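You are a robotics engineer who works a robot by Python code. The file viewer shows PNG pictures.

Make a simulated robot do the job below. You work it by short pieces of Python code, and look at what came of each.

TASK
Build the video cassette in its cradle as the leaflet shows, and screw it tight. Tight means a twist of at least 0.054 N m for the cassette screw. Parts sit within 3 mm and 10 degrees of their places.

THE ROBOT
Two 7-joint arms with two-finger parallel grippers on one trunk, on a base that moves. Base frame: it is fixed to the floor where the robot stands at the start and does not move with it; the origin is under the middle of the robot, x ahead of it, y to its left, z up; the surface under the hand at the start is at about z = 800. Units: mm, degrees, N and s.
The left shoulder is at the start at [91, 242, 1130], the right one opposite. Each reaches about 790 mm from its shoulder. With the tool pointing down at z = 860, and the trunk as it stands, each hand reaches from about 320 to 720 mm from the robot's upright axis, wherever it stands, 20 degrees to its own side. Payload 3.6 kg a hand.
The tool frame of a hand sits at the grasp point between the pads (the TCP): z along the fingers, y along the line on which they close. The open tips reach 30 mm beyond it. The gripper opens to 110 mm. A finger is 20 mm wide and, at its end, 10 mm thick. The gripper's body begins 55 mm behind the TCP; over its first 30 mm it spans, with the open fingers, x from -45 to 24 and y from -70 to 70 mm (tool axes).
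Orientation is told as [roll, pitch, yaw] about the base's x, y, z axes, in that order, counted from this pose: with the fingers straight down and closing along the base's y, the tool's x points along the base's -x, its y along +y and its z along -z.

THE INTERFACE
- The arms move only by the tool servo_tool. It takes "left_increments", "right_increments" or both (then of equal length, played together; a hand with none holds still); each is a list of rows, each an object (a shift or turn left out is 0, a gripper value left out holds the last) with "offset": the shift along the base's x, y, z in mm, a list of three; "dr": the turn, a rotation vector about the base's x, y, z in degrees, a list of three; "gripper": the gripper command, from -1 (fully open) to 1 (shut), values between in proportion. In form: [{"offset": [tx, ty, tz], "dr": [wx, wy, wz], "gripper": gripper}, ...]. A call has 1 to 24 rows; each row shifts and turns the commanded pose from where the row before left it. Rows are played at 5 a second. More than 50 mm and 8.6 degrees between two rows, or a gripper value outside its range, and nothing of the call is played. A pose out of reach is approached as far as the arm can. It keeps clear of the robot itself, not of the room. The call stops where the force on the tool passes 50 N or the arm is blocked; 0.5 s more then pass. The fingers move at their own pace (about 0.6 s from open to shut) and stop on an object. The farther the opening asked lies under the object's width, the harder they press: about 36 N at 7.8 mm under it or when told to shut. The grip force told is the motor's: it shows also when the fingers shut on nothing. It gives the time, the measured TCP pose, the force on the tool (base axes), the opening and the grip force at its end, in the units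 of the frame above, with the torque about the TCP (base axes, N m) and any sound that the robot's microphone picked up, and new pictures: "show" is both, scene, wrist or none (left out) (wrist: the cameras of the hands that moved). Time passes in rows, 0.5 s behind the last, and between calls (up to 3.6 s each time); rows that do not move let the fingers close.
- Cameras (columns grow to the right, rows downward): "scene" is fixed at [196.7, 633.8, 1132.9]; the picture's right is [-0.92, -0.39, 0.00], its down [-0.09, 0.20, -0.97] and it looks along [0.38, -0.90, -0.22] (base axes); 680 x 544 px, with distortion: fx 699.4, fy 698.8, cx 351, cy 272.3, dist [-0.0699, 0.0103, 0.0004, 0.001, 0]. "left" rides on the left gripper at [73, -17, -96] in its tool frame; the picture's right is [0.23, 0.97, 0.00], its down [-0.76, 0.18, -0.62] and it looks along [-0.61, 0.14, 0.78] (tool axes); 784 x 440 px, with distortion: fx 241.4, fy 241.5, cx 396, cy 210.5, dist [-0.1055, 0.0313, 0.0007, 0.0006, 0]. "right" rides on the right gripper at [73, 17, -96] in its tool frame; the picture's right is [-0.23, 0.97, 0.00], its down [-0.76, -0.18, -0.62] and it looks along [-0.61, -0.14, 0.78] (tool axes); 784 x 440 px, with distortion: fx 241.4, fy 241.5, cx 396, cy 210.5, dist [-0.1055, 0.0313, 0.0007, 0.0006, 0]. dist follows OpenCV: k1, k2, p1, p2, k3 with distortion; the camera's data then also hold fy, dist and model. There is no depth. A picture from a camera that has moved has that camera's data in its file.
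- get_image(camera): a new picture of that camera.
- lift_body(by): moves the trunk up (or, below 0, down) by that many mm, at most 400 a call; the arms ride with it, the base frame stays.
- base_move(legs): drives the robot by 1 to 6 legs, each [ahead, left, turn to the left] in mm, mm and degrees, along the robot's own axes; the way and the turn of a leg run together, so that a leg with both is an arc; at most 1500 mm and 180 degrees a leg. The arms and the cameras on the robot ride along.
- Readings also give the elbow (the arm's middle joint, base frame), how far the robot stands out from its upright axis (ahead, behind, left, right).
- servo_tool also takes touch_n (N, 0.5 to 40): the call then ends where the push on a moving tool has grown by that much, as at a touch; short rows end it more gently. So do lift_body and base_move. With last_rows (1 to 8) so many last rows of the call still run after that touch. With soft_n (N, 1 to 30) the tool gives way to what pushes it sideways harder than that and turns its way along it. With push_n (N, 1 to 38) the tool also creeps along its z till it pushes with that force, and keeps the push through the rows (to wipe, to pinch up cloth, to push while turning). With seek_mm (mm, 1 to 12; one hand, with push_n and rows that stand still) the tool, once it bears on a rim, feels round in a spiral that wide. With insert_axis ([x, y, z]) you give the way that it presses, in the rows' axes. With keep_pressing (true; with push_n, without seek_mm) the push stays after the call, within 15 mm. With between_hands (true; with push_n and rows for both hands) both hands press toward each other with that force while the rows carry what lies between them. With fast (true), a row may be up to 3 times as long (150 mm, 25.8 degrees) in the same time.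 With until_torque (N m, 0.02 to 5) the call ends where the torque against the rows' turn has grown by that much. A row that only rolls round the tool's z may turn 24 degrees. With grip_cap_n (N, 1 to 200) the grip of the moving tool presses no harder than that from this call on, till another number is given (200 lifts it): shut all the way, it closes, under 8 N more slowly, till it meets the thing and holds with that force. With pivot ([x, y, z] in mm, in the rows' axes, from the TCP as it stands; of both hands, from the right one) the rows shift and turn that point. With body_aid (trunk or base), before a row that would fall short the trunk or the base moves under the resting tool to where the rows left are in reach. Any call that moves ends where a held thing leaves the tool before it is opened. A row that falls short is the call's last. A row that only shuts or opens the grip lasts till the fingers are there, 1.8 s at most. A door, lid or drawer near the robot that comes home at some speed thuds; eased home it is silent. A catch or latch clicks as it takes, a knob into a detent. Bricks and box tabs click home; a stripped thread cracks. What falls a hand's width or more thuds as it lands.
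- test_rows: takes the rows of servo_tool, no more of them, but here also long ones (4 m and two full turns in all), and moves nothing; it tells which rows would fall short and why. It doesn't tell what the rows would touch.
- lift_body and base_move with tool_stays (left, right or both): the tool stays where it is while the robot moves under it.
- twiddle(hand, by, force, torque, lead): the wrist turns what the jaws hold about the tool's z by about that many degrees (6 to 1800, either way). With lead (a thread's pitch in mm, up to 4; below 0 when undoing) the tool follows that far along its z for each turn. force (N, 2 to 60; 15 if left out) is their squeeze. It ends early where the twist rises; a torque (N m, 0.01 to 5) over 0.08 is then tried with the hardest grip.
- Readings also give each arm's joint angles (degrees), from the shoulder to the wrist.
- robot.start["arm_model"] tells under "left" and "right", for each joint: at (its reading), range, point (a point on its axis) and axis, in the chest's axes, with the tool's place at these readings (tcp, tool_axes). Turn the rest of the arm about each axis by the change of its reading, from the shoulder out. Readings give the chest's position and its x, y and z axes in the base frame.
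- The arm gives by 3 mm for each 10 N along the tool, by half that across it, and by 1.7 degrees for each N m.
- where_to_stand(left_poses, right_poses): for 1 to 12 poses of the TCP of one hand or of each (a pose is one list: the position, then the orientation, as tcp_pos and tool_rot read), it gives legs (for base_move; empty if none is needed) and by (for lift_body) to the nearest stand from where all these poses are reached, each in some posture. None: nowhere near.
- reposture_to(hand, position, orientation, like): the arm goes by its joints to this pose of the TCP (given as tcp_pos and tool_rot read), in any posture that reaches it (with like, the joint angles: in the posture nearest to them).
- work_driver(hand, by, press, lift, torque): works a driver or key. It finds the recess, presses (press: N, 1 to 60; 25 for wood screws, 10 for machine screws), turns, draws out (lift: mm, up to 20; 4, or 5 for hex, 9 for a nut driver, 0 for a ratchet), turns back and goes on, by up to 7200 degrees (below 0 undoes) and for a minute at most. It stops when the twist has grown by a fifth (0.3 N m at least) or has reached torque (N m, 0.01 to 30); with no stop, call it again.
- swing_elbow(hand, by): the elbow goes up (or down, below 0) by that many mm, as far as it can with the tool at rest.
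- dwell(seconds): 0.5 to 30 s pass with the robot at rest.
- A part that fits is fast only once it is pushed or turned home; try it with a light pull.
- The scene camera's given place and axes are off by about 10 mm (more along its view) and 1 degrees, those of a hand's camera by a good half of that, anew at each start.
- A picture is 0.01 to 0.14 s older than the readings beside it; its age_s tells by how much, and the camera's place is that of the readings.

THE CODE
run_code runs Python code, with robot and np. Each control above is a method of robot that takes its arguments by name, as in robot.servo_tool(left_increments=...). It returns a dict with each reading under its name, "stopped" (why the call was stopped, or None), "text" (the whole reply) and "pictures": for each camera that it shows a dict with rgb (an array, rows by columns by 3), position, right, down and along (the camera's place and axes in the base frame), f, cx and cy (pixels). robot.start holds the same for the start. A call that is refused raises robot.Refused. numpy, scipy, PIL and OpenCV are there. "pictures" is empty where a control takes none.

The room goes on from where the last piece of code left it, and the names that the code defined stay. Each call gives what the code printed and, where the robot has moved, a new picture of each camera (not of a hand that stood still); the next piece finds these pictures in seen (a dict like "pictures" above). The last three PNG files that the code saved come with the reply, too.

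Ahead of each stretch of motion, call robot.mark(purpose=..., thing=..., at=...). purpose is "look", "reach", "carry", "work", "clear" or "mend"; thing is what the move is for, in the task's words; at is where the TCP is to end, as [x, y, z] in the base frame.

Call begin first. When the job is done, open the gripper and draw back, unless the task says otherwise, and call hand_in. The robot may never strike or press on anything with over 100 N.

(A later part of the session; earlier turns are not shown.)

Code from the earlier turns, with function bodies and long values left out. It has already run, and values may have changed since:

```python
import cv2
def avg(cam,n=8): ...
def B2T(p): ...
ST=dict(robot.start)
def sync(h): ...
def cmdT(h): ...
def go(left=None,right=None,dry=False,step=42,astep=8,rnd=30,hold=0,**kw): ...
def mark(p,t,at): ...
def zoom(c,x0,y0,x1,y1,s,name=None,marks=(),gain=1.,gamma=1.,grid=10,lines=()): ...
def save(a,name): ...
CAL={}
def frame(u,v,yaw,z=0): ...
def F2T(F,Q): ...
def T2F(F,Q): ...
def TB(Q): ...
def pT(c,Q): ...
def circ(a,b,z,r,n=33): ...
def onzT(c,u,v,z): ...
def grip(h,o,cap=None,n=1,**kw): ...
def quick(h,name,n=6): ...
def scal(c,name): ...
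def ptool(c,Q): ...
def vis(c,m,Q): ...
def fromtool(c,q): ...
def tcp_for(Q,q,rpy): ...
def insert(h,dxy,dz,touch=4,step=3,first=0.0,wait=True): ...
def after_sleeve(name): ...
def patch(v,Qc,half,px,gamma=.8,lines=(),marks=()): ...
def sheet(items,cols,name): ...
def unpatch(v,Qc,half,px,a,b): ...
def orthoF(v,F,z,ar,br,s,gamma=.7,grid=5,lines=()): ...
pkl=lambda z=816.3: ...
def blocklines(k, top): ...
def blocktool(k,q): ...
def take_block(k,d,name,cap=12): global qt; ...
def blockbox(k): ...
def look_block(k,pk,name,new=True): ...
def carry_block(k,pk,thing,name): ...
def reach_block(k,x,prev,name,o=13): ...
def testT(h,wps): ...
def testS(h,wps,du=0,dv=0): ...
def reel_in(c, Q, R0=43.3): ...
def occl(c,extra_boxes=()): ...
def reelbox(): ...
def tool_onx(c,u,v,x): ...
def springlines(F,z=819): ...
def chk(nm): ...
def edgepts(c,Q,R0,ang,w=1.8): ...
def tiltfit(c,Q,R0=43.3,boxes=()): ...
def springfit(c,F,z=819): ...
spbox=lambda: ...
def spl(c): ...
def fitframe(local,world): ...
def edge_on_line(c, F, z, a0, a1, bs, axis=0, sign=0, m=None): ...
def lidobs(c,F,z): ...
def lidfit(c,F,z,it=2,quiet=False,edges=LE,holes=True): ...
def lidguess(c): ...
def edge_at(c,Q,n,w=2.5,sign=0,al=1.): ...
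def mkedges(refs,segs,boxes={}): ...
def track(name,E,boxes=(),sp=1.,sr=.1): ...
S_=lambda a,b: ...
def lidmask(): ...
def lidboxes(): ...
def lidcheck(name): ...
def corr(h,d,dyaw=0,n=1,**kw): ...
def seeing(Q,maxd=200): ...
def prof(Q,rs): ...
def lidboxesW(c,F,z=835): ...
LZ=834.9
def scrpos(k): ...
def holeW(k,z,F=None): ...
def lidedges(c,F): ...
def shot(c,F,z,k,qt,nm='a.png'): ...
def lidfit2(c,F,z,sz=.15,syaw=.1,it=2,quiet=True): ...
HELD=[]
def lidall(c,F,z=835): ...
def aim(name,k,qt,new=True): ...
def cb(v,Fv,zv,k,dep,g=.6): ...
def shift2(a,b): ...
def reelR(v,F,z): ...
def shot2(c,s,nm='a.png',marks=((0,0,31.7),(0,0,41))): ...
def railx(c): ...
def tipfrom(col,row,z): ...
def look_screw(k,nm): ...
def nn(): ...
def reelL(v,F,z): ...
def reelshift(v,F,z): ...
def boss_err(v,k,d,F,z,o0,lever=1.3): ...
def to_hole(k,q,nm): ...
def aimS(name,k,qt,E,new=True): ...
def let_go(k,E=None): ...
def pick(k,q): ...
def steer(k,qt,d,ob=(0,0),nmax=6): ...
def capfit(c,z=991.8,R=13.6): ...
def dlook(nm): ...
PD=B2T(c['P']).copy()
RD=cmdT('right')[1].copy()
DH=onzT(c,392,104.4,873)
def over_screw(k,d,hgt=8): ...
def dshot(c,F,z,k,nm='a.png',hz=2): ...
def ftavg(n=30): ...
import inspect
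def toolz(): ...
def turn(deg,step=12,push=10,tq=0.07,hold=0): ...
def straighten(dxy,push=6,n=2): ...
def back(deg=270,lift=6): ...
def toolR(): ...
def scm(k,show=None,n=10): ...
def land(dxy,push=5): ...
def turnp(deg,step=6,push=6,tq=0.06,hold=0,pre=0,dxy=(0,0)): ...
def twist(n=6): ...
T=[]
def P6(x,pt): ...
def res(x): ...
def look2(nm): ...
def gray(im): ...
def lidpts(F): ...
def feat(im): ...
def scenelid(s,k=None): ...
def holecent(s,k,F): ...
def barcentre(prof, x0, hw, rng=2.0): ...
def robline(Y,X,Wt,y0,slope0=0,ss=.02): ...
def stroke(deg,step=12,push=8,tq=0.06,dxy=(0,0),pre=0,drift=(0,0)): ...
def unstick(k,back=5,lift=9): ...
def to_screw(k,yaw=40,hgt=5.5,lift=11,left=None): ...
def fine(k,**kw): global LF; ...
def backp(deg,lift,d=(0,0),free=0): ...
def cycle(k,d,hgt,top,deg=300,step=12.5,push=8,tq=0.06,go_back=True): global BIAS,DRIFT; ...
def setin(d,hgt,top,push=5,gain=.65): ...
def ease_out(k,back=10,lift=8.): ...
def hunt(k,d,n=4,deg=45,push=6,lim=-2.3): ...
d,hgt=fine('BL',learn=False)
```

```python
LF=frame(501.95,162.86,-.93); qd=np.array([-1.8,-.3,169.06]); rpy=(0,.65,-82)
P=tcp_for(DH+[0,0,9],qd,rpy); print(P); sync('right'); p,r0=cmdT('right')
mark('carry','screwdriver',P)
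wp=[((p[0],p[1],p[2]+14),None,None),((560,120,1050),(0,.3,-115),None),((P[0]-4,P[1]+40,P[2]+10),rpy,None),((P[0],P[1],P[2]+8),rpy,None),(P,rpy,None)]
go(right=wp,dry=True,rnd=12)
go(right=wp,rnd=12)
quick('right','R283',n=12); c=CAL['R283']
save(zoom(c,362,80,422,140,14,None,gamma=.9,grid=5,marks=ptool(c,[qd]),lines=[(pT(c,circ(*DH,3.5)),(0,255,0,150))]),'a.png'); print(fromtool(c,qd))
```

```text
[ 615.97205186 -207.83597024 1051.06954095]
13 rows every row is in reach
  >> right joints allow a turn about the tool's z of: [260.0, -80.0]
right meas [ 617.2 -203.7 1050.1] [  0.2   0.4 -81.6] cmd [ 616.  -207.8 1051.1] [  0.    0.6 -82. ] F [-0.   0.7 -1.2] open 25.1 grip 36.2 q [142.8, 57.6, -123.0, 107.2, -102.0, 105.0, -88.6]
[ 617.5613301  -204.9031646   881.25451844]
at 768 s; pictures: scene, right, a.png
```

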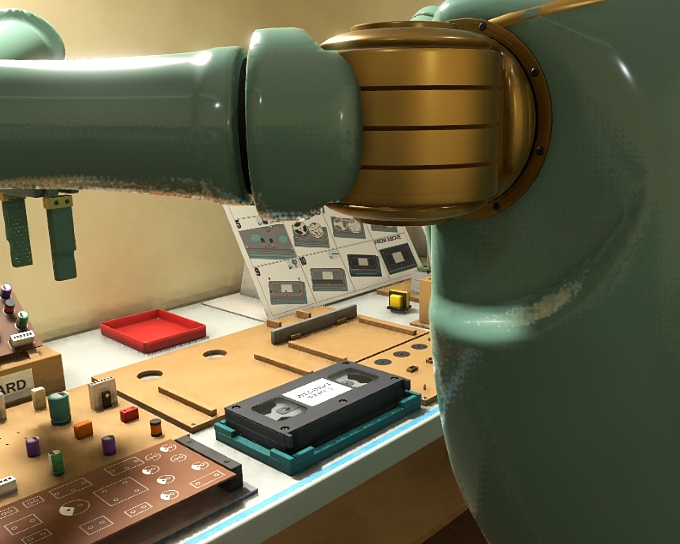

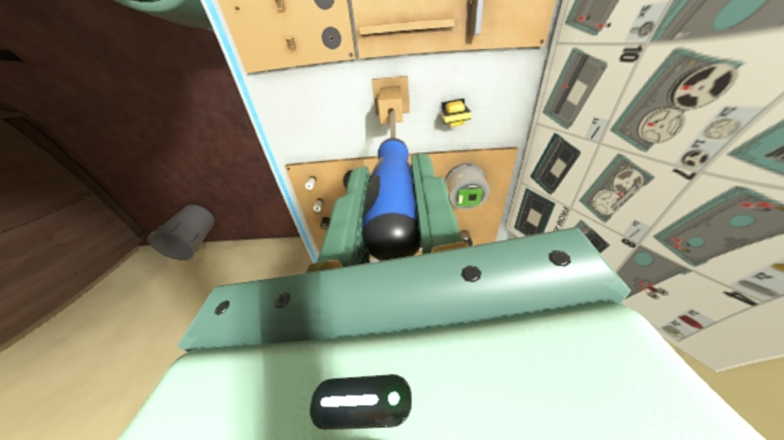

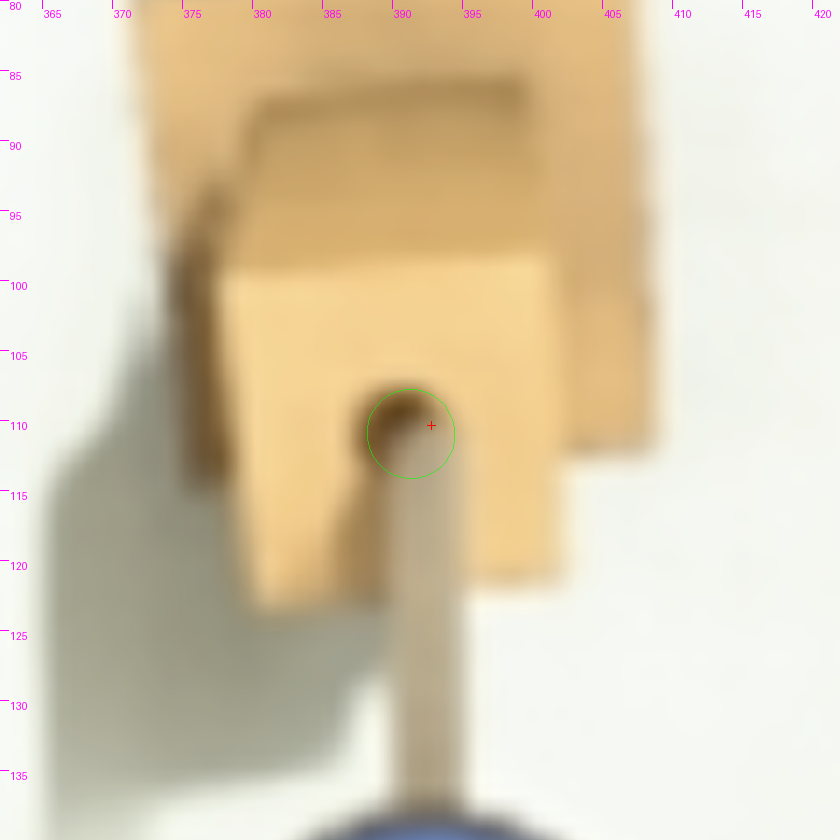

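```python
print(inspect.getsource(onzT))
Hh=onzT(c,(390.3,110.7),873); T=fromtool(c,qd); d=Hh-T; print(Hh,d)
corr('right',(d[0]*.9,d[1]*.9,-4.5),n=2)
quick('right','R284',n=12); c=CAL['R284']
save(zoom(c,362,80,422,140,14,None,gamma=.9,grid=5,marks=ptool(c,[qd]),lines=[(pT(c,circ(*Hh,3.5)),(0,255,0,150))]),'a.png'); print(fromtool(c,qd))
```

```text
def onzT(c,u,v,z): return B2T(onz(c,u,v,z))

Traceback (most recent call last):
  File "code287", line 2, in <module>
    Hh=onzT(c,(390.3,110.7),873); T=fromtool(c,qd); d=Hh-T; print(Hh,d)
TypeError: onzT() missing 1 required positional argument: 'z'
at 768 s; pictures: none, as the robot has not moved
```

```python
Hh=onzT(c,390.3,110.7,873); T=fromtool(c,qd); d=Hh-T; print(Hh,d); sync('right')
corr('right',(d[0]*.9,d[1]*.9,-4.5),n=2)
quick('right','R284',n=12); c=CAL['R284']
save(zoom(c,362,80,422,140,14,None,gamma=.9,grid=5,marks=ptool(c,[qd]),lines=[(pT(c,circ(*Hh,3.5)),(0,255,0,150))]),'a.png'); print(fromtool(c,qd))
```

```text
[ 614.52226597 -207.29532147  873.        ] [-3.03906414 -2.39215687 -8.25451844]
right meas [ 616.  -207.1 1045.7] [  0.2   0.4 -81.6] cmd [ 614.4 -205.9 1045.6] [  0.2   0.4 -81.6] F [ 0.1  0.7 -0.8] open 25.1 grip 35.8 q [142.5, 58.1, -123.2, 107.7, -102.4, 104.6, -88.4]
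[ 616.72623851 -207.7144685   877.14247388]
at 769 s; pictures: scene, right, a.png
```

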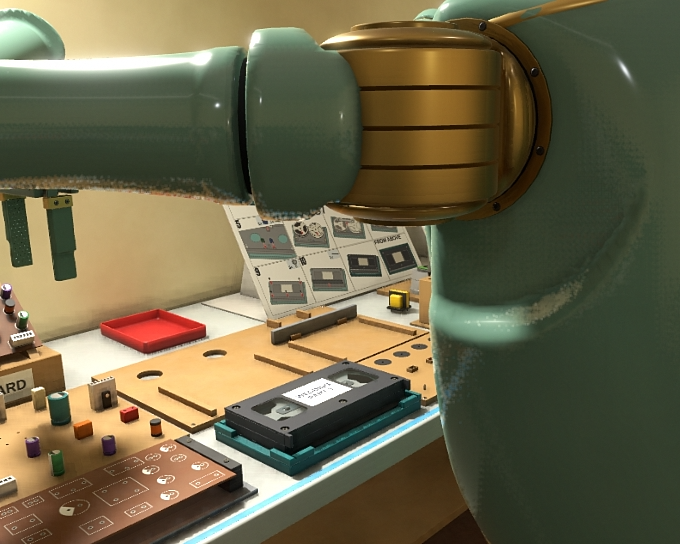

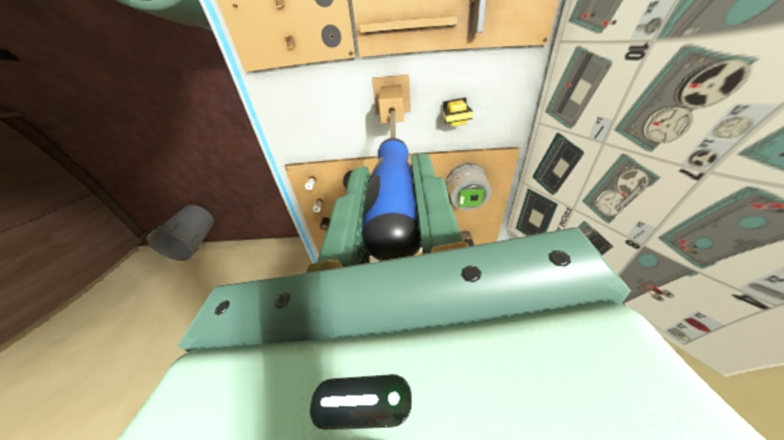

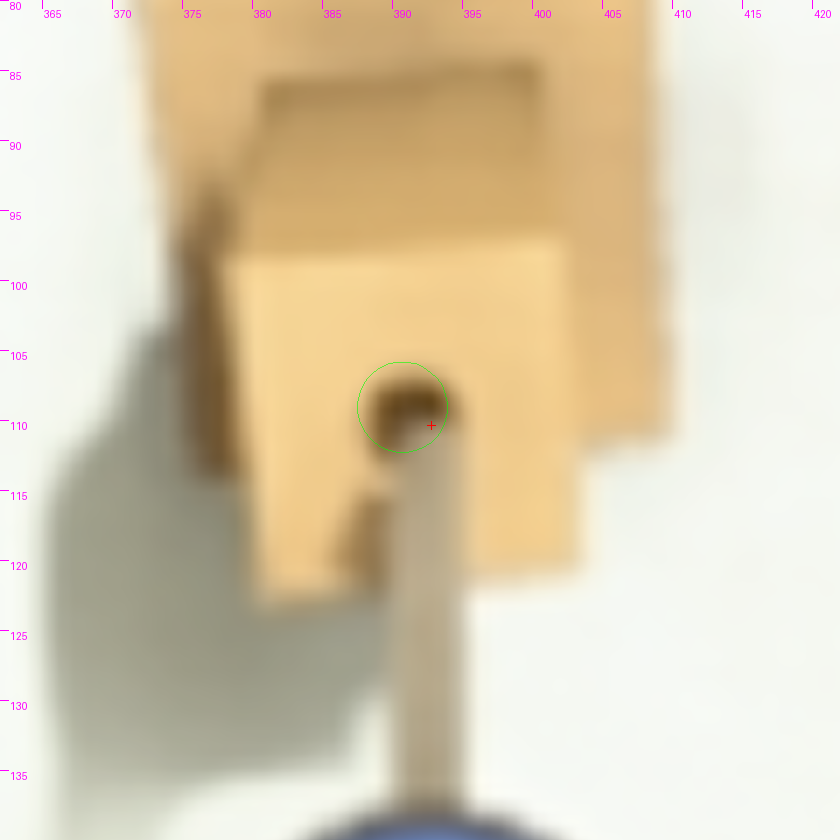

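```python
Hh=onzT(c,391.3,109.9,873); T=fromtool(c,qd); d=Hh-T; print(d)
mark('carry','screwdriver',(615.5,-207.5,970.5))
r=insert('right',(d[0]*.9,d[1]*.9),77.5,touch=5,step=4.8,first=1.5)
quick('right','R285',n=8); c=CAL['R285']; print(B2T(c['P']).round(1),ST['right_torque'])
```

```text
[-1.69683599 -0.48943503 -4.14247388]
  >> right joints allow a turn about the tool's z of: [260.0, -90.0]
  >> stopped in row 17 (right hand): the force on the tool changed by as much as was asked; the commanded pose now lies on the row's line, as far along as the tool got
STOPPED stopped in row 17 (right hand): the force on the tool changed by as much as was asked; the commanded pose now lies on the row's line, as far along as the tool got
right meas [ 615.2 -206.5  971.4] [  0.2   0.4 -81.6] cmd [ 612.9 -206.3  968.1] [  0.2   0.4 -81.6] F [ 0.9 -0.7 -0.6] open 25.1 grip 35.7 q [132.6, 60.1, -123.7, 111.1, -106.1, 94.3, -81.3]
[ 615.6 -206.7  971.7] [0.04, 0.0, 0.0]
at 773 s; pictures: scene, right
```

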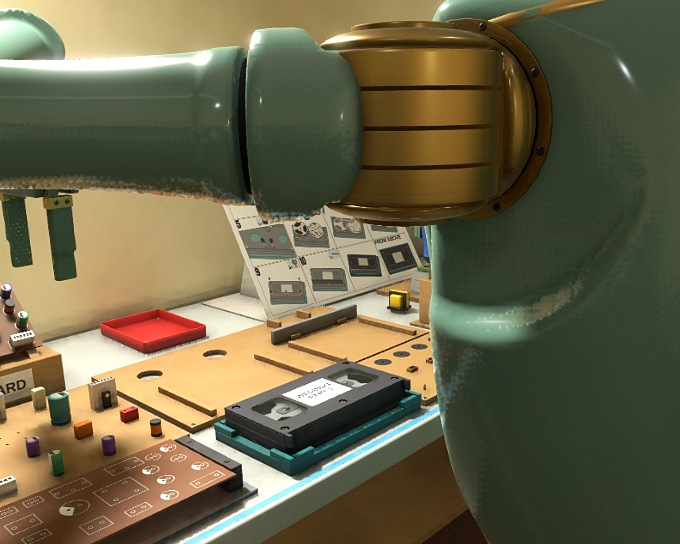

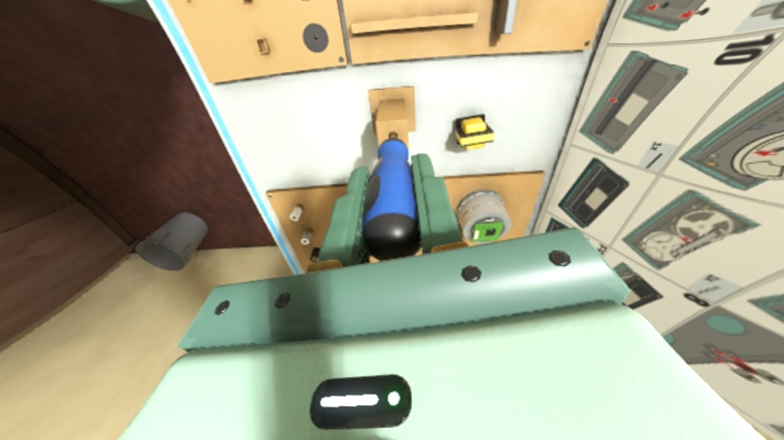

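```python
out=[]
for n,c in CAL.items():
    if n[0]=='S': continue
    Q=np.array([[719,v,830] for v in (35,-54,-143)]); p=pT(c,Q); C=B2T(c['position'])
    try: ok=vis(c,occl(c),Q)
    except: continue
    if ok.sum()>=2 and np.linalg.norm(C-Q[1])<300: out.append((n,C.round().astype(int).tolist(),ok.astype(int).tolist()))
print(out)
```

```text
[('R3', [557, 18, 1058], [1, 1, 1]), ('R31', [526, 94, 943], [0, 1, 1]), ('R32', [525, 94, 946], [0, 1, 1]), ('R36', [526, 69, 944], [0, 1, 1]), ('R37', [526, 68, 945], [0, 1, 1]), ('R80', [575, 96, 948], [1, 1, 0]), ('R81', [577, 95, 935], [1, 1, 0]), ('R82', [576, 95, 937], [1, 1, 0]), ('R83', [576, 95, 937], [1, 1, 0]), ('R84', [557, 148, 977], [1, 1, 0]), ('R85', [559, 146, 972], [1, 1, 0]), ('R86', [559, 145, 968], [1, 1, 0]), ('R87', [559, 145, 968], [1, 1, 0]), ('R88', [558, 146, 969], [1, 1, 0]), ('R89', [558, 145, 968], [1, 1, 0]), ('R90', [558, 145, 968], [1, 1, 0]), ('R91', [560, 146, 967], [1, 1, 0]), ('R92', [558, 145, 980], [1, 1, 0]), ('R97', [560, 152, 973], [1, 1, 0]), ('R98', [560, 152, 973], [1, 1, 0]), ('R99', [561, 151, 967], [1, 1, 0]), ('R100', [560, 151, 964], [1, 1, 0]), ('R101', [560, 151, 965], [1, 1, 0]), ('R102', [573, 55, 945], [0, 1, 1]), ('R104', [575, 55, 939], [0, 1, 1]), ('R105', [575, 56, 938], [0, 1, 1]), ('R106', [574, 56, 938], [0, 1, 1]), ('R107', [573, 56, 938], [0, 1, 1]), ('R115', [573, 17, 946], [0, 1, 1]), ('R116', [574, 16, 939], [0, 1, 1]), ('R117', [573, 16, 938], [0, 1, 1]), ('R132', [539, -61, 946], [0, 1, 1])]
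at 773 s; pictures: none, as the robot has not moved
```

```python
def crop(n,pts,pad,W,gamma=.7):
    c=CAL[n]; p=pT(c,pts); x0,y0=p.min(0)-pad; x1,y1=p.max(0)+pad; x0=max(x0,0); y0=max(y0,0); s=W/max(x1-x0,y1-y0)
    a=zoom(c,x0,y0,x1,y1,s,None,gamma=gamma,grid=10)[:W,:W]; a=np.ascontiguousarray(np.pad(a,((0,W-a.shape[0]),(0,W-a.shape[1]),(0,0)))); cv2.putText(a,n,(W-70,W-8),0,.6,(255,255,0),2); return a
box=np.array([[u,v,z] for u in(708,728) for v in(40,-148) for z in(806,832)])
ims=[crop(n,box,6,480) for n in['R3','R61','R80','R102','R115','R132']]
save(np.vstack([np.hstack(ims[:3]),np.hstack(ims[3:])]),'a.png')
ims=[crop(n,box,6,480) for n in['R162','R178','R203','R274','R282','S31']]
save(np.vstack([np.hstack(ims[:3]),np.hstack(ims[3:])]),'b.png')
save(zoom(CAL['R285'],565,20,720,190,7,None,gamma=1,grid=0),'c.png')
```

```text
at 773 s; pictures: a.png, b.png, c.png
```

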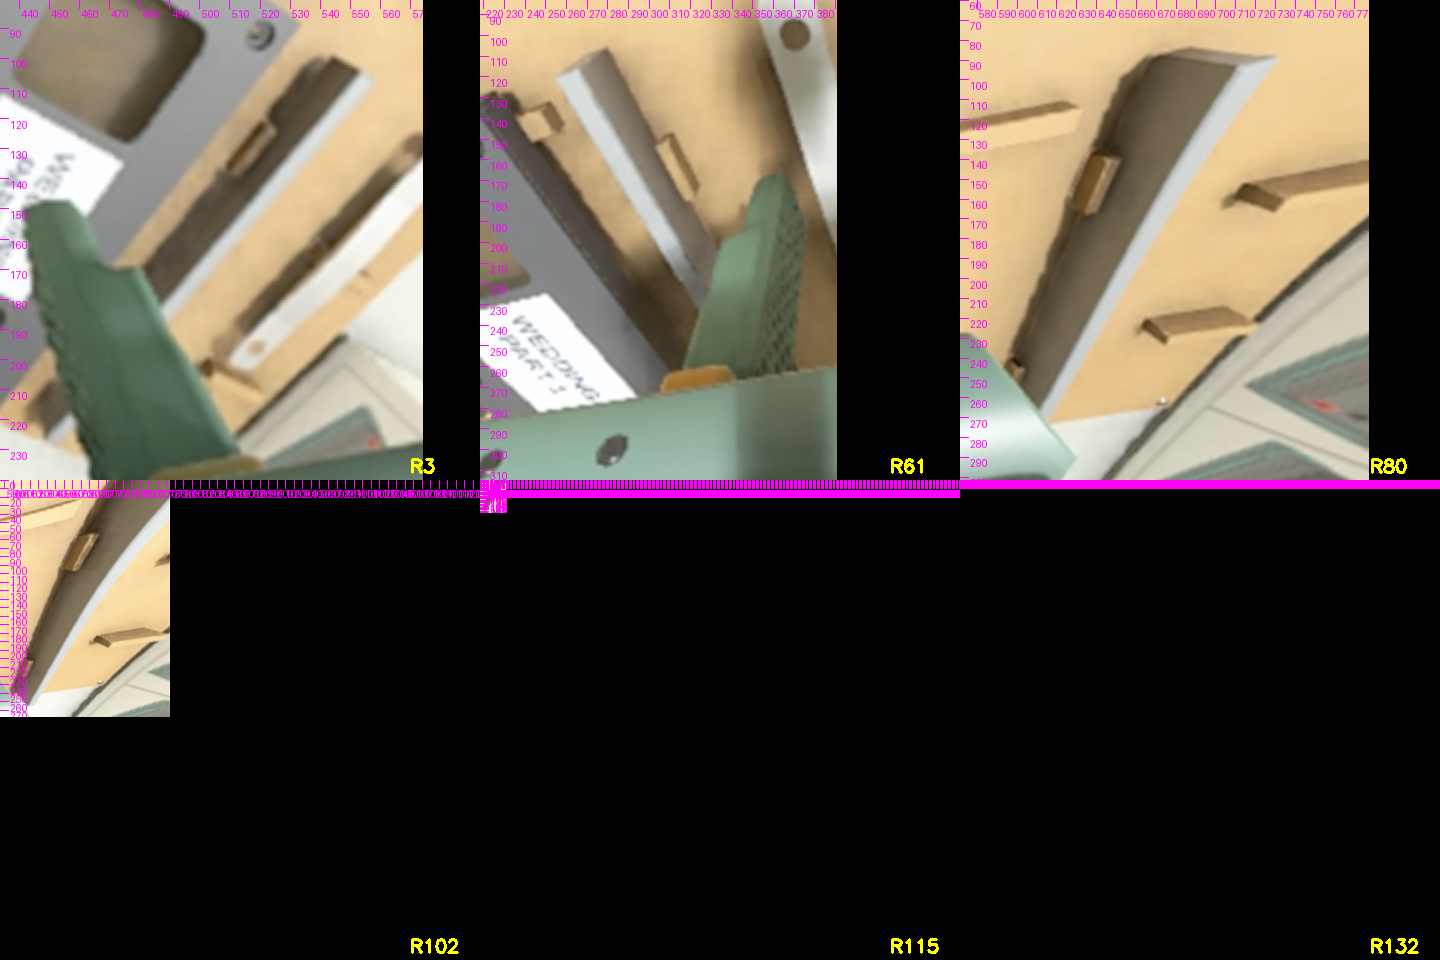

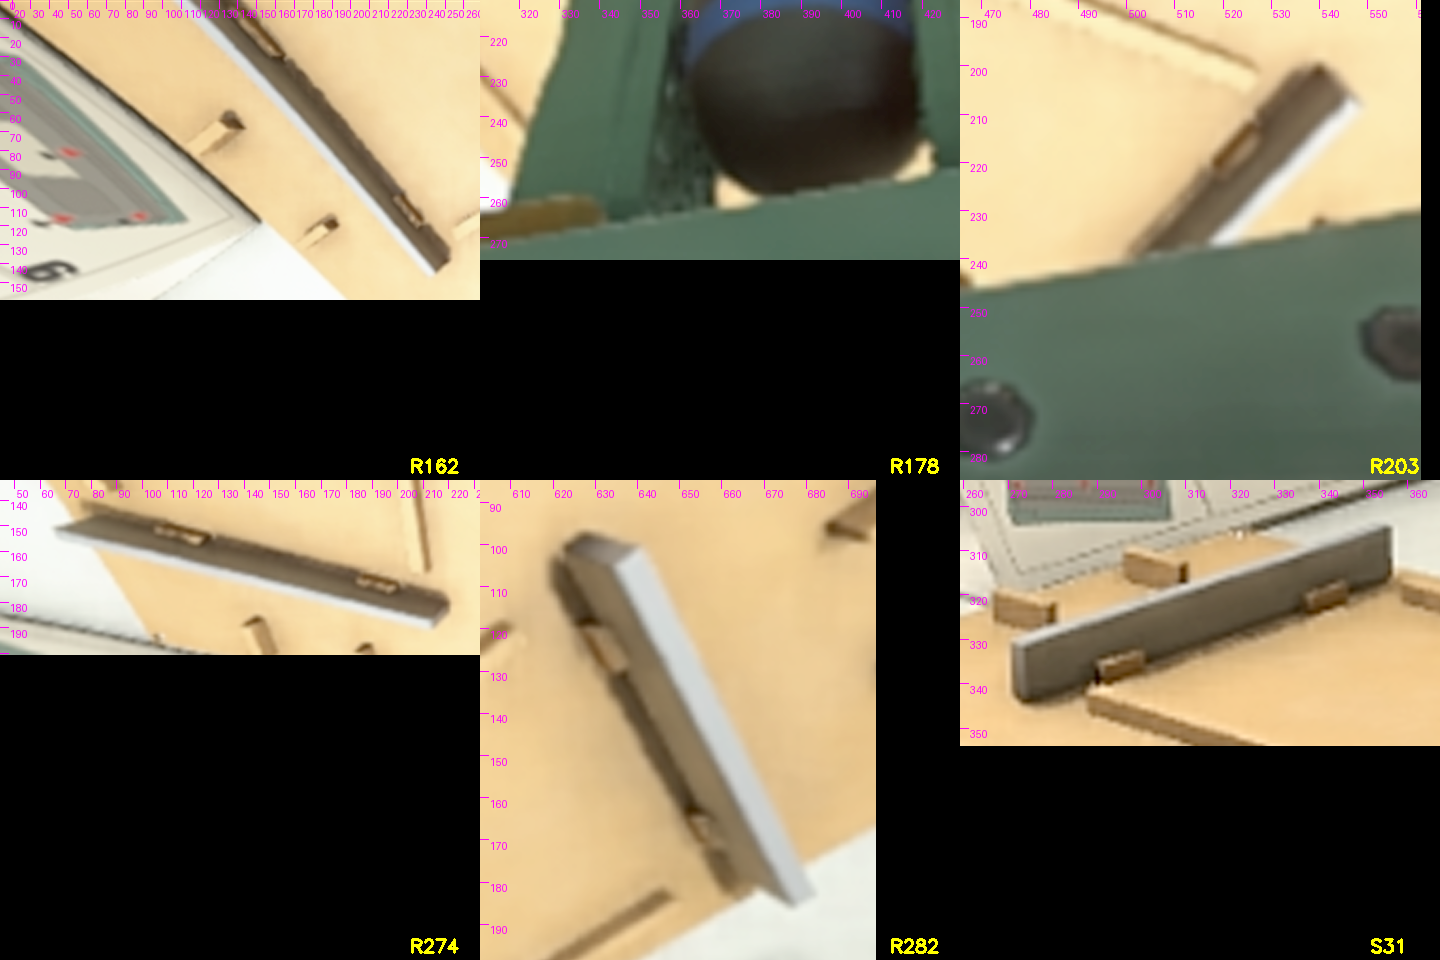

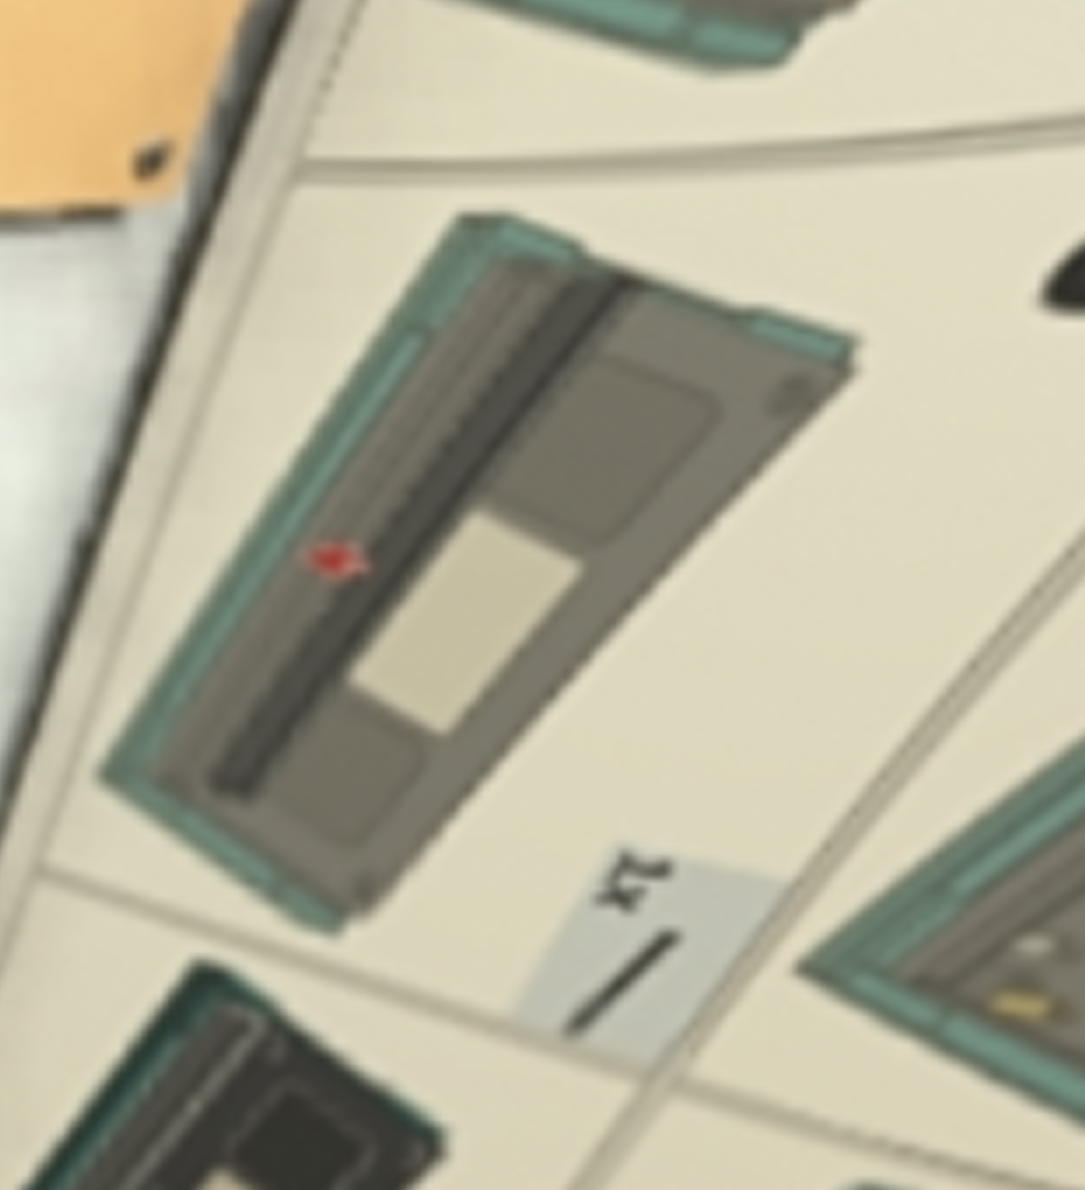

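```python
quick('right','R285',n=16)
save(zoom(CAL['R285'],520,150,660,290,8,None,gamma=.7,grid=0),'a.png')
s=scal(avg('scene',16),'S34'); save(zoom(s,300,225,430,300,9,None,gamma=.9,grid=0),'b.png')
save(zoom(s,262,365,425,460,8,None,gamma=.5,grid=10),'c.png')
```

```text
at 773 s; pictures: a.png, b.png, c.png
```

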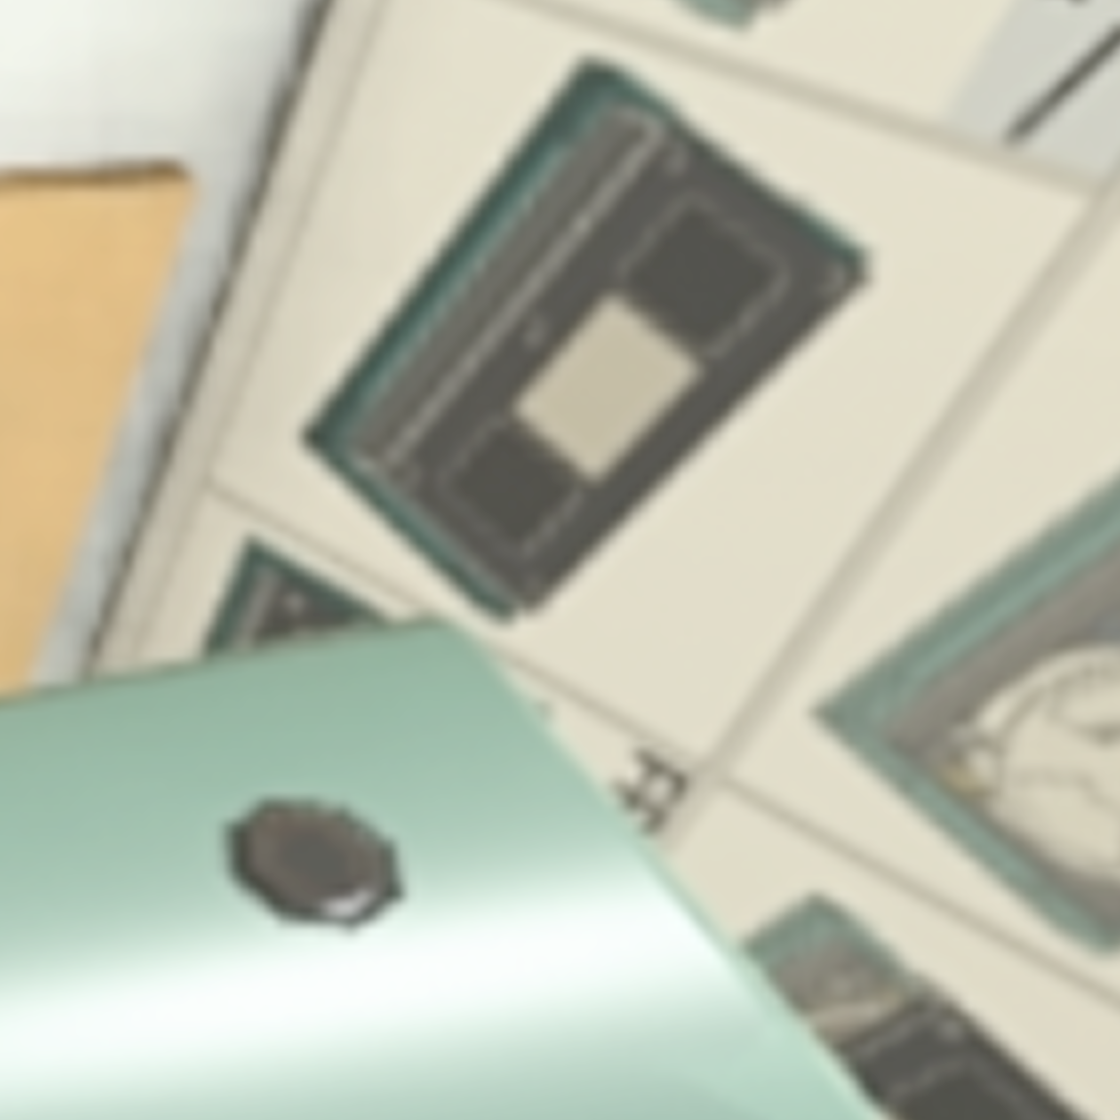

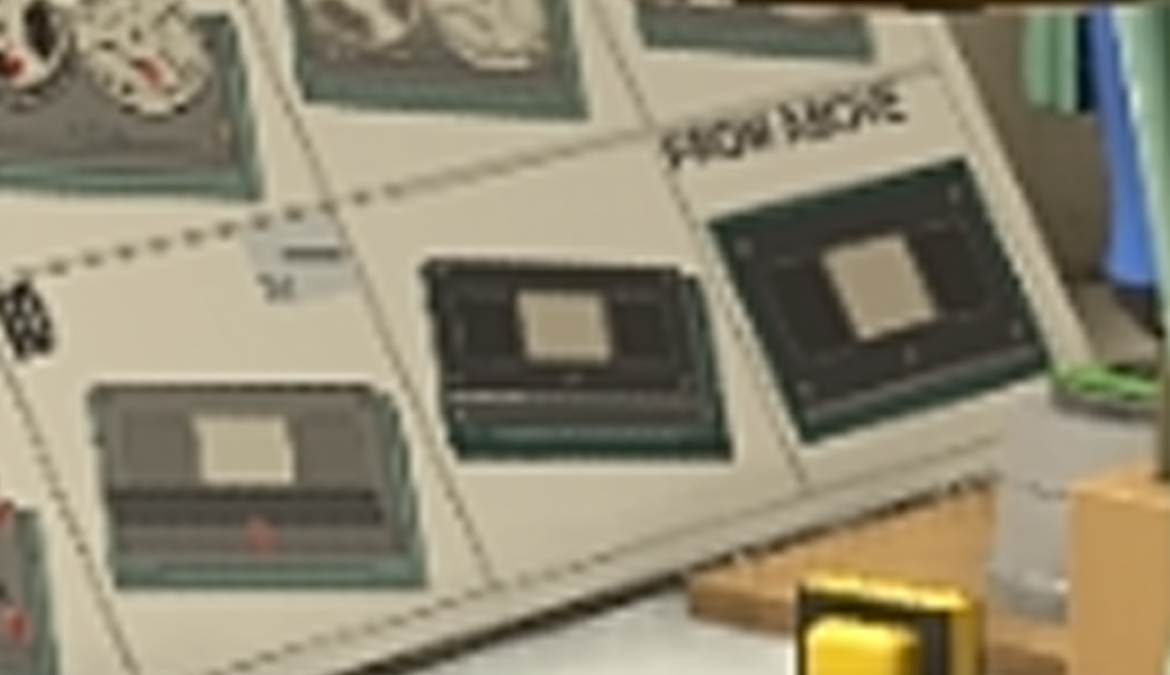

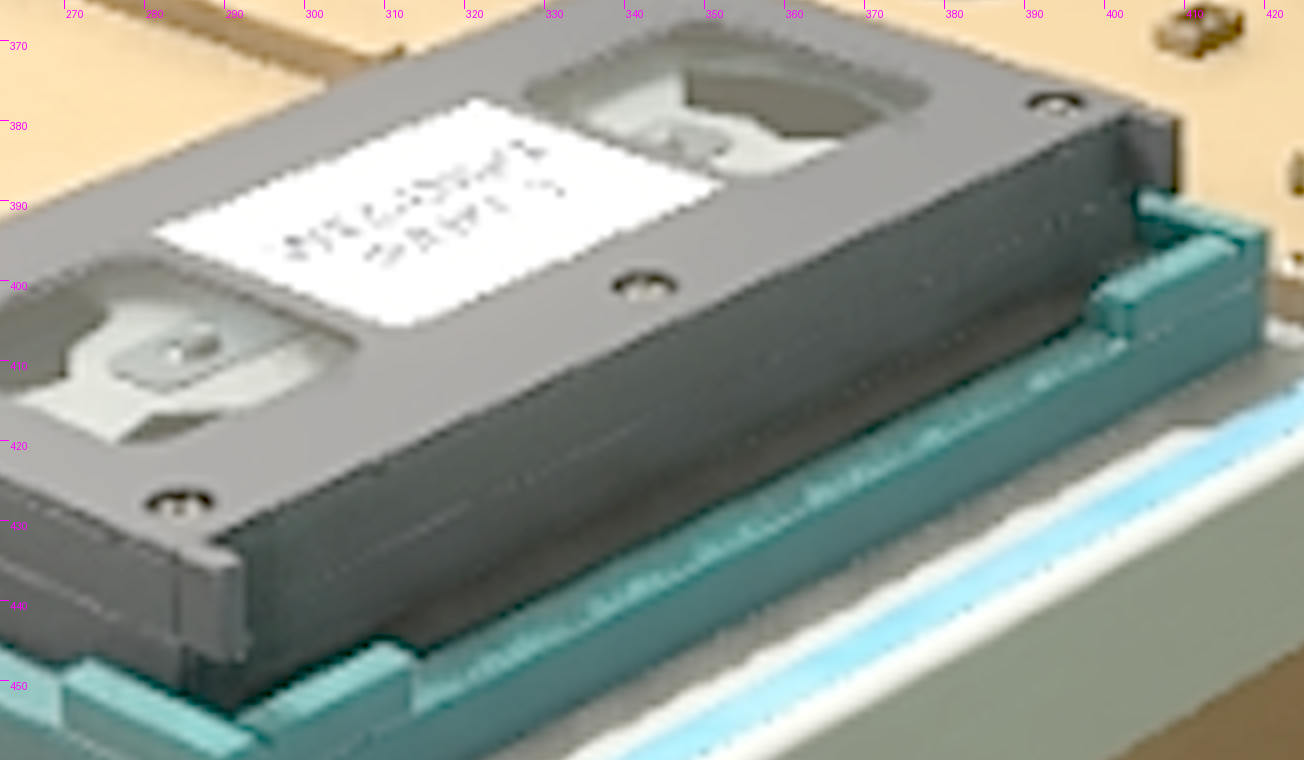

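```python
DF=frame(719,-54,-1.11)
def dviews(b):
    out=[]
    for n,c in CAL.items():
        if n[0]=='S': continue
        Q=F2T(DF,np.array([[a,b+db,828.] for a in(-5,5) for db in(-5,5)])); C=B2T(c['position']); ax=(TB(Q[0])-c['position']); 
        if ax@c['along']/np.linalg.norm(ax)<.55: continue
        try: ok=vis(c,occl(c,HELD if n[0]=='R' and int(n[1:])>140 else ()),Q)
        except Exception as e: continue
        if ok.all() and np.linalg.norm(C-Q[0])<340: out.append((int(np.linalg.norm(C-Q[0])),n,T2F(DF,C).round().astype(int).tolist()))
    return sorted(out)
print(dviews(89)); print(dviews(-89))
```

```text
[(145, 'R61', [76, 104, 947]), (145, 'R62', [76, 104, 948]), (145, 'R63', [76, 104, 948]), (160, 'R59', [78, 104, 964]), (161, 'R60', [79, 104, 964]), (186, 'R93', [-94, 195, 949]), (190, 'R94', [-95, 205, 945]), (192, 'R95', [-94, 207, 947]), (196, 'R80', [-147, 147, 948]), (210, 'R52', [58, 234, 961]), (238, 'R91', [-163, 197, 967]), (239, 'R100', [-163, 202, 964]), (239, 'R101', [-163, 202, 965]), (239, 'R86', [-164, 196, 968]), (239, 'R87', [-164, 196, 968]), (240, 'R89', [-165, 196, 968]), (240, 'R90', [-165, 196, 968]), (240, 'R99', [-162, 202, 967]), (241, 'R88', [-165, 197, 969]), (242, 'R85', [-164, 197, 972]), (244, 'R97', [-163, 203, 973]), (244, 'R98', [-163, 203, 973]), (247, 'R84', [-166, 199, 977]), (247, 'R92', [-164, 196, 980]), (248, 'R96', [-163, 203, 979]), (273, 'R35', [-164, 269, 951]), (275, 'R34', [-163, 269, 957]), (279, 'R3', [-164, 69, 1058]), (279, 'R33', [-163, 273, 960]), (279, 'R57', [-202, 240, 951]), (279, 'R58', [-202, 241, 951]), (281, 'R56', [-200, 241, 957]), (286, 'R30', [-173, 282, 950]), (289, 'R27', [-172, 283, 957]), (289, 'R28', [-175, 281, 955]), (289, 'R29', [-174, 282, 955]), (290, 'R26', [-173, 284, 956]),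 (292, 'R55', [-204, 244, 970]), (310, 'R65', [-202, 286, 959]), (313, 'R64', [-201, 287, 964]), (318, 'R74', [-202, 301, 953]), (318, 'R75', [-202, 301, 953]), (319, 'R73', [-203, 301, 954]), (319, 'R76', [-202, 301, 955]), (319, 'R78', [-203, 302, 953]), (320, 'R77', [-203, 302, 954]), (321, 'R66', [-201, 286, 983]), (321, 'R72', [-204, 301, 956]), (322, 'R175', [-174, 57, 1101]), (322, 'R71', [-203, 302, 960]), (325, 'R70', [-201, 303, 966]), (328, 'R79', [-204, 302, 972]), (335, 'R130', [-240, 281, 964]), (336, 'R131', [-240, 282, 965]), (337, 'R129', [-239, 281, 971]), (337, 'R168', [-168, 202, 1098]), (338, 'R128', [-241, 280, 972]), (339, 'R51', [-204, 305, 993])]
[(216, 'R125', [-148, 27, 938]), (216, 'R126', [-147, 27, 938]), (219, 'R124', [-147, 27, 945]), (222, 'R133', [-180, -11, 939]), (227, 'R132', [-180, -11, 946]), (241, 'R116', [-146, 67, 939]), (241, 'R117', [-147, 67, 938]), (246, 'R115', [-147, 68, 946]), (255, 'R142', [-94, -81, 1067]), (255, 'R143', [-93, -81, 1068]), (256, 'R141', [-96, -80, 1068]), (257, 'R285', [-94, -80, 1069]), (260, 'R47', [-197, 37, 945]), (276, 'R24', [-197, 66, 946]), (276, 'R25', [-197, 67, 944]), (308, 'R36', [-196, 119, 944]), (308, 'R37', [-195, 118, 945]), (323, 'R3', [-164, 69, 1058]), (325, 'R140', [-95, -81, 1140]), (326, 'R31', [-196, 144, 943]), (327, 'R284', [-93, -81, 1144]), (327, 'R32', [-197, 144, 946]), (331, 'R283', [-92, -78, 1148]), (337, 'R144', [-93, -81, 1154])]
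at 773 s; pictures: none, as the robot has not moved
```

```python
zt=828
A=[orthoF(n,DF,zt,(-10,10),(76,100),13,grid=2) for n in['R61','R59','R93','R80','R3']]
B=[orthoF(n,DF,zt,(-10,10),(-100,-76),13,grid=2) for n in['R125','R133','R116','R142','R3']]
A2=[orthoF(n,DF,zt,(-10,10),(76,100),13,grid=2) for n in['R52','R84','R175','R168']]
B2=[orthoF(n,DF,zt,(-10,10),(-100,-76),13,grid=2) for n in['R141','R47','R140','R282']]
save(np.vstack([np.hstack(A[:4]),np.hstack(A2),np.hstack(B[:4]),np.hstack(B2)]),'a.png')
```

```text
at 773 s; pictures: a.png
```

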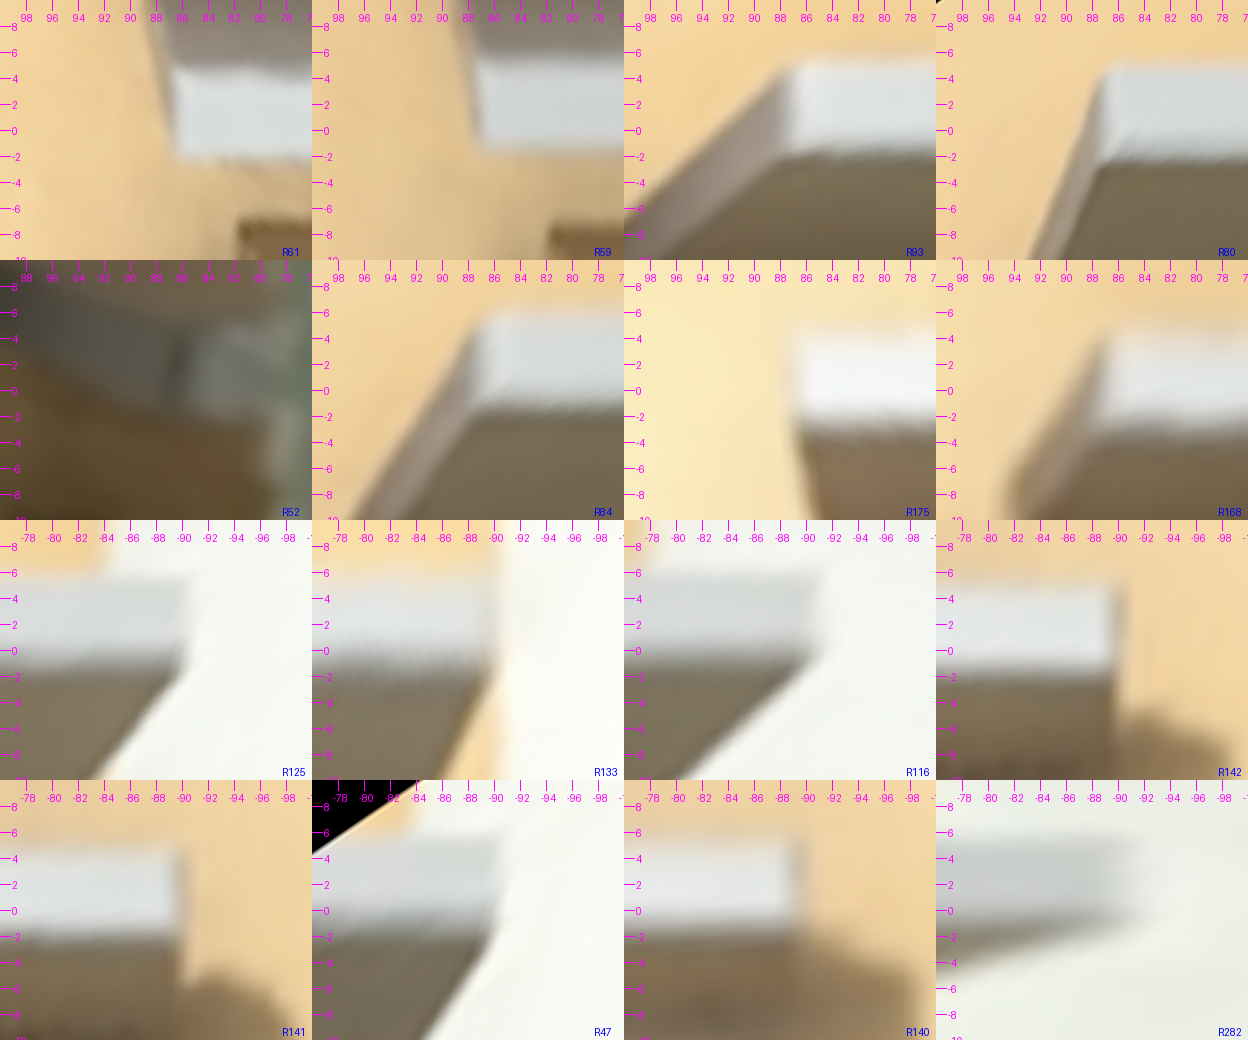

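```python
DC=F2T(DF,(1.5,-1.5,828)); print(DC)
def lidF(n):
    c=CAL[n]; F,z=lidfit2(c,LF,LZ,sz=.2); return F,z
rows=[]
for ns,br in ((['R108','R118','R226','R234'],(80,102)),(['R134','R139','R203','R206'],(-102,-80))):
    r_=[]
    for n in ns:
        F,z=lidF(n); print(n,np.round(F[0],2),round(F[1],2),round(z,2),T2F(F,B2T(CAL[n]['position'])).round()); r_.append(orthoF(n,F,z-.5,(-64,-40),br,14,gamma=.45,grid=2))
    rows.append(np.hstack(r_))
save(np.vstack(rows),'a.png')
```

```text
[720.47066061 -55.52877643 828.        ]
R108 [502.07 163.04   0.  ] -0.92 834.79 [-19. 151. 979.]
R118 [501.95 162.86   0.  ] -0.93 834.9 [ 58. 154. 977.]
R226 [502.56 163.58   0.  ] -1.18 834.79 [ -31.   77. 1100.]
R234 [502.33 163.84   0.  ] -1.05 834.83 [ -49.   78. 1100.]
R134 [501.95 163.28   0.  ] -0.98 834.67 [-18. -14. 977.]
R139 [501.42 163.6    0.  ] -1.05 834.74 [-19. -15. 966.]
R203 [502.62 163.81   0.  ] -1.03 834.61 [ -64.  -12. 1098.]
R206 [502.62 163.12   0.  ] -1.01 834.81 [   4.  -19. 1097.]
at 773 s; pictures: a.png
```

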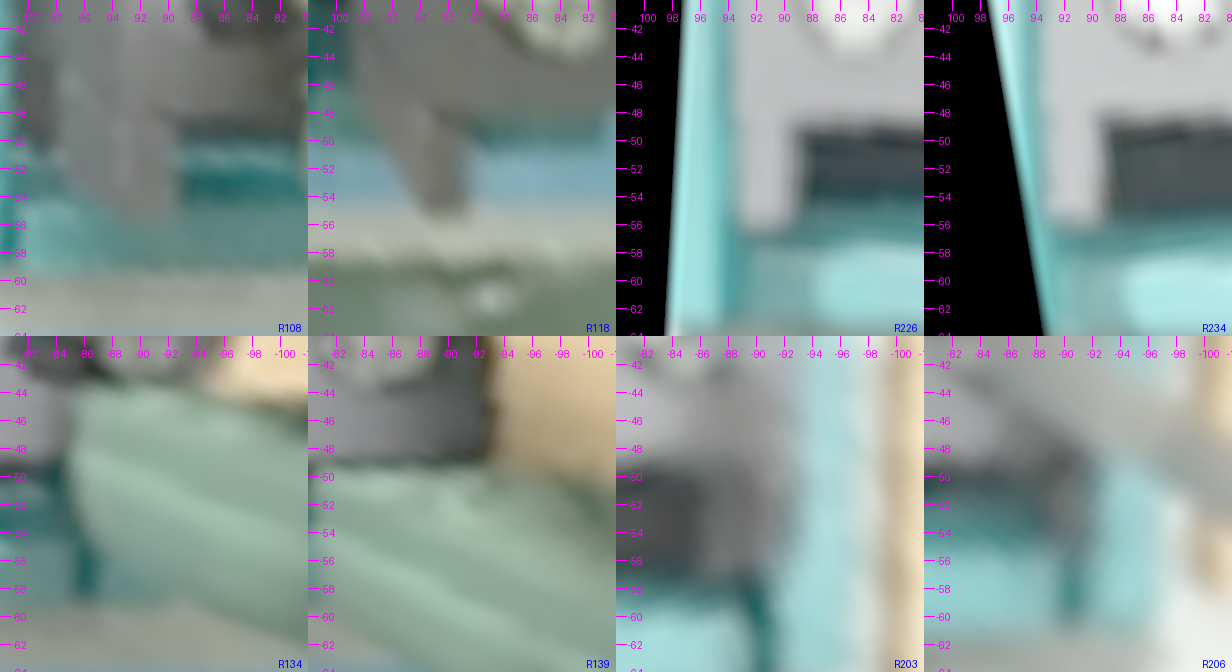

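```python
sync('right'); p,r0=cmdT('right'); GD=F2T(DF,(1.5,12.5,828)); rg=(0,0,-91.0)
PL=F2T(LF,(-52.3,14,867)); print(GD,PL)
print(testT('right',[((622,-140,975),(0,0,-85)),((GD[0],GD[1],875),rg),((GD[0],GD[1],855),rg),((GD[0],GD[1],900),rg),((PL[0],PL[1],900),rg),(PL,rg),((PL[0]-6,PL[1]-14,862),rg)]))
mark('clear','screwdriver',(624,-140,975))
r=grip('right',62,n=2)
quick('right','R286',n=6); save(zoom(CAL['R286'],300,80,490,280,4,None,gamma=.8,grid=0),'a.png')
```

```text
[720.74186781 -41.53140359 828.        ] [449.88412131 177.70702921 867.        ]
every row is in reach
  >> right joints allow a turn about the tool's z of: [260.0, -90.0]
right meas [ 613.8 -205.7  970.2] [  0.1   0.4 -81.6] cmd [ 615.2 -206.5  971.4] [  0.2   0.4 -81.6] F [-0.5  1.1  0.1] open 62.3 grip 0.1 q [132.4, 60.0, -123.7, 111.1, -106.1, 94.2, -81.2]
at 774 s; pictures: scene, right, a.png
```

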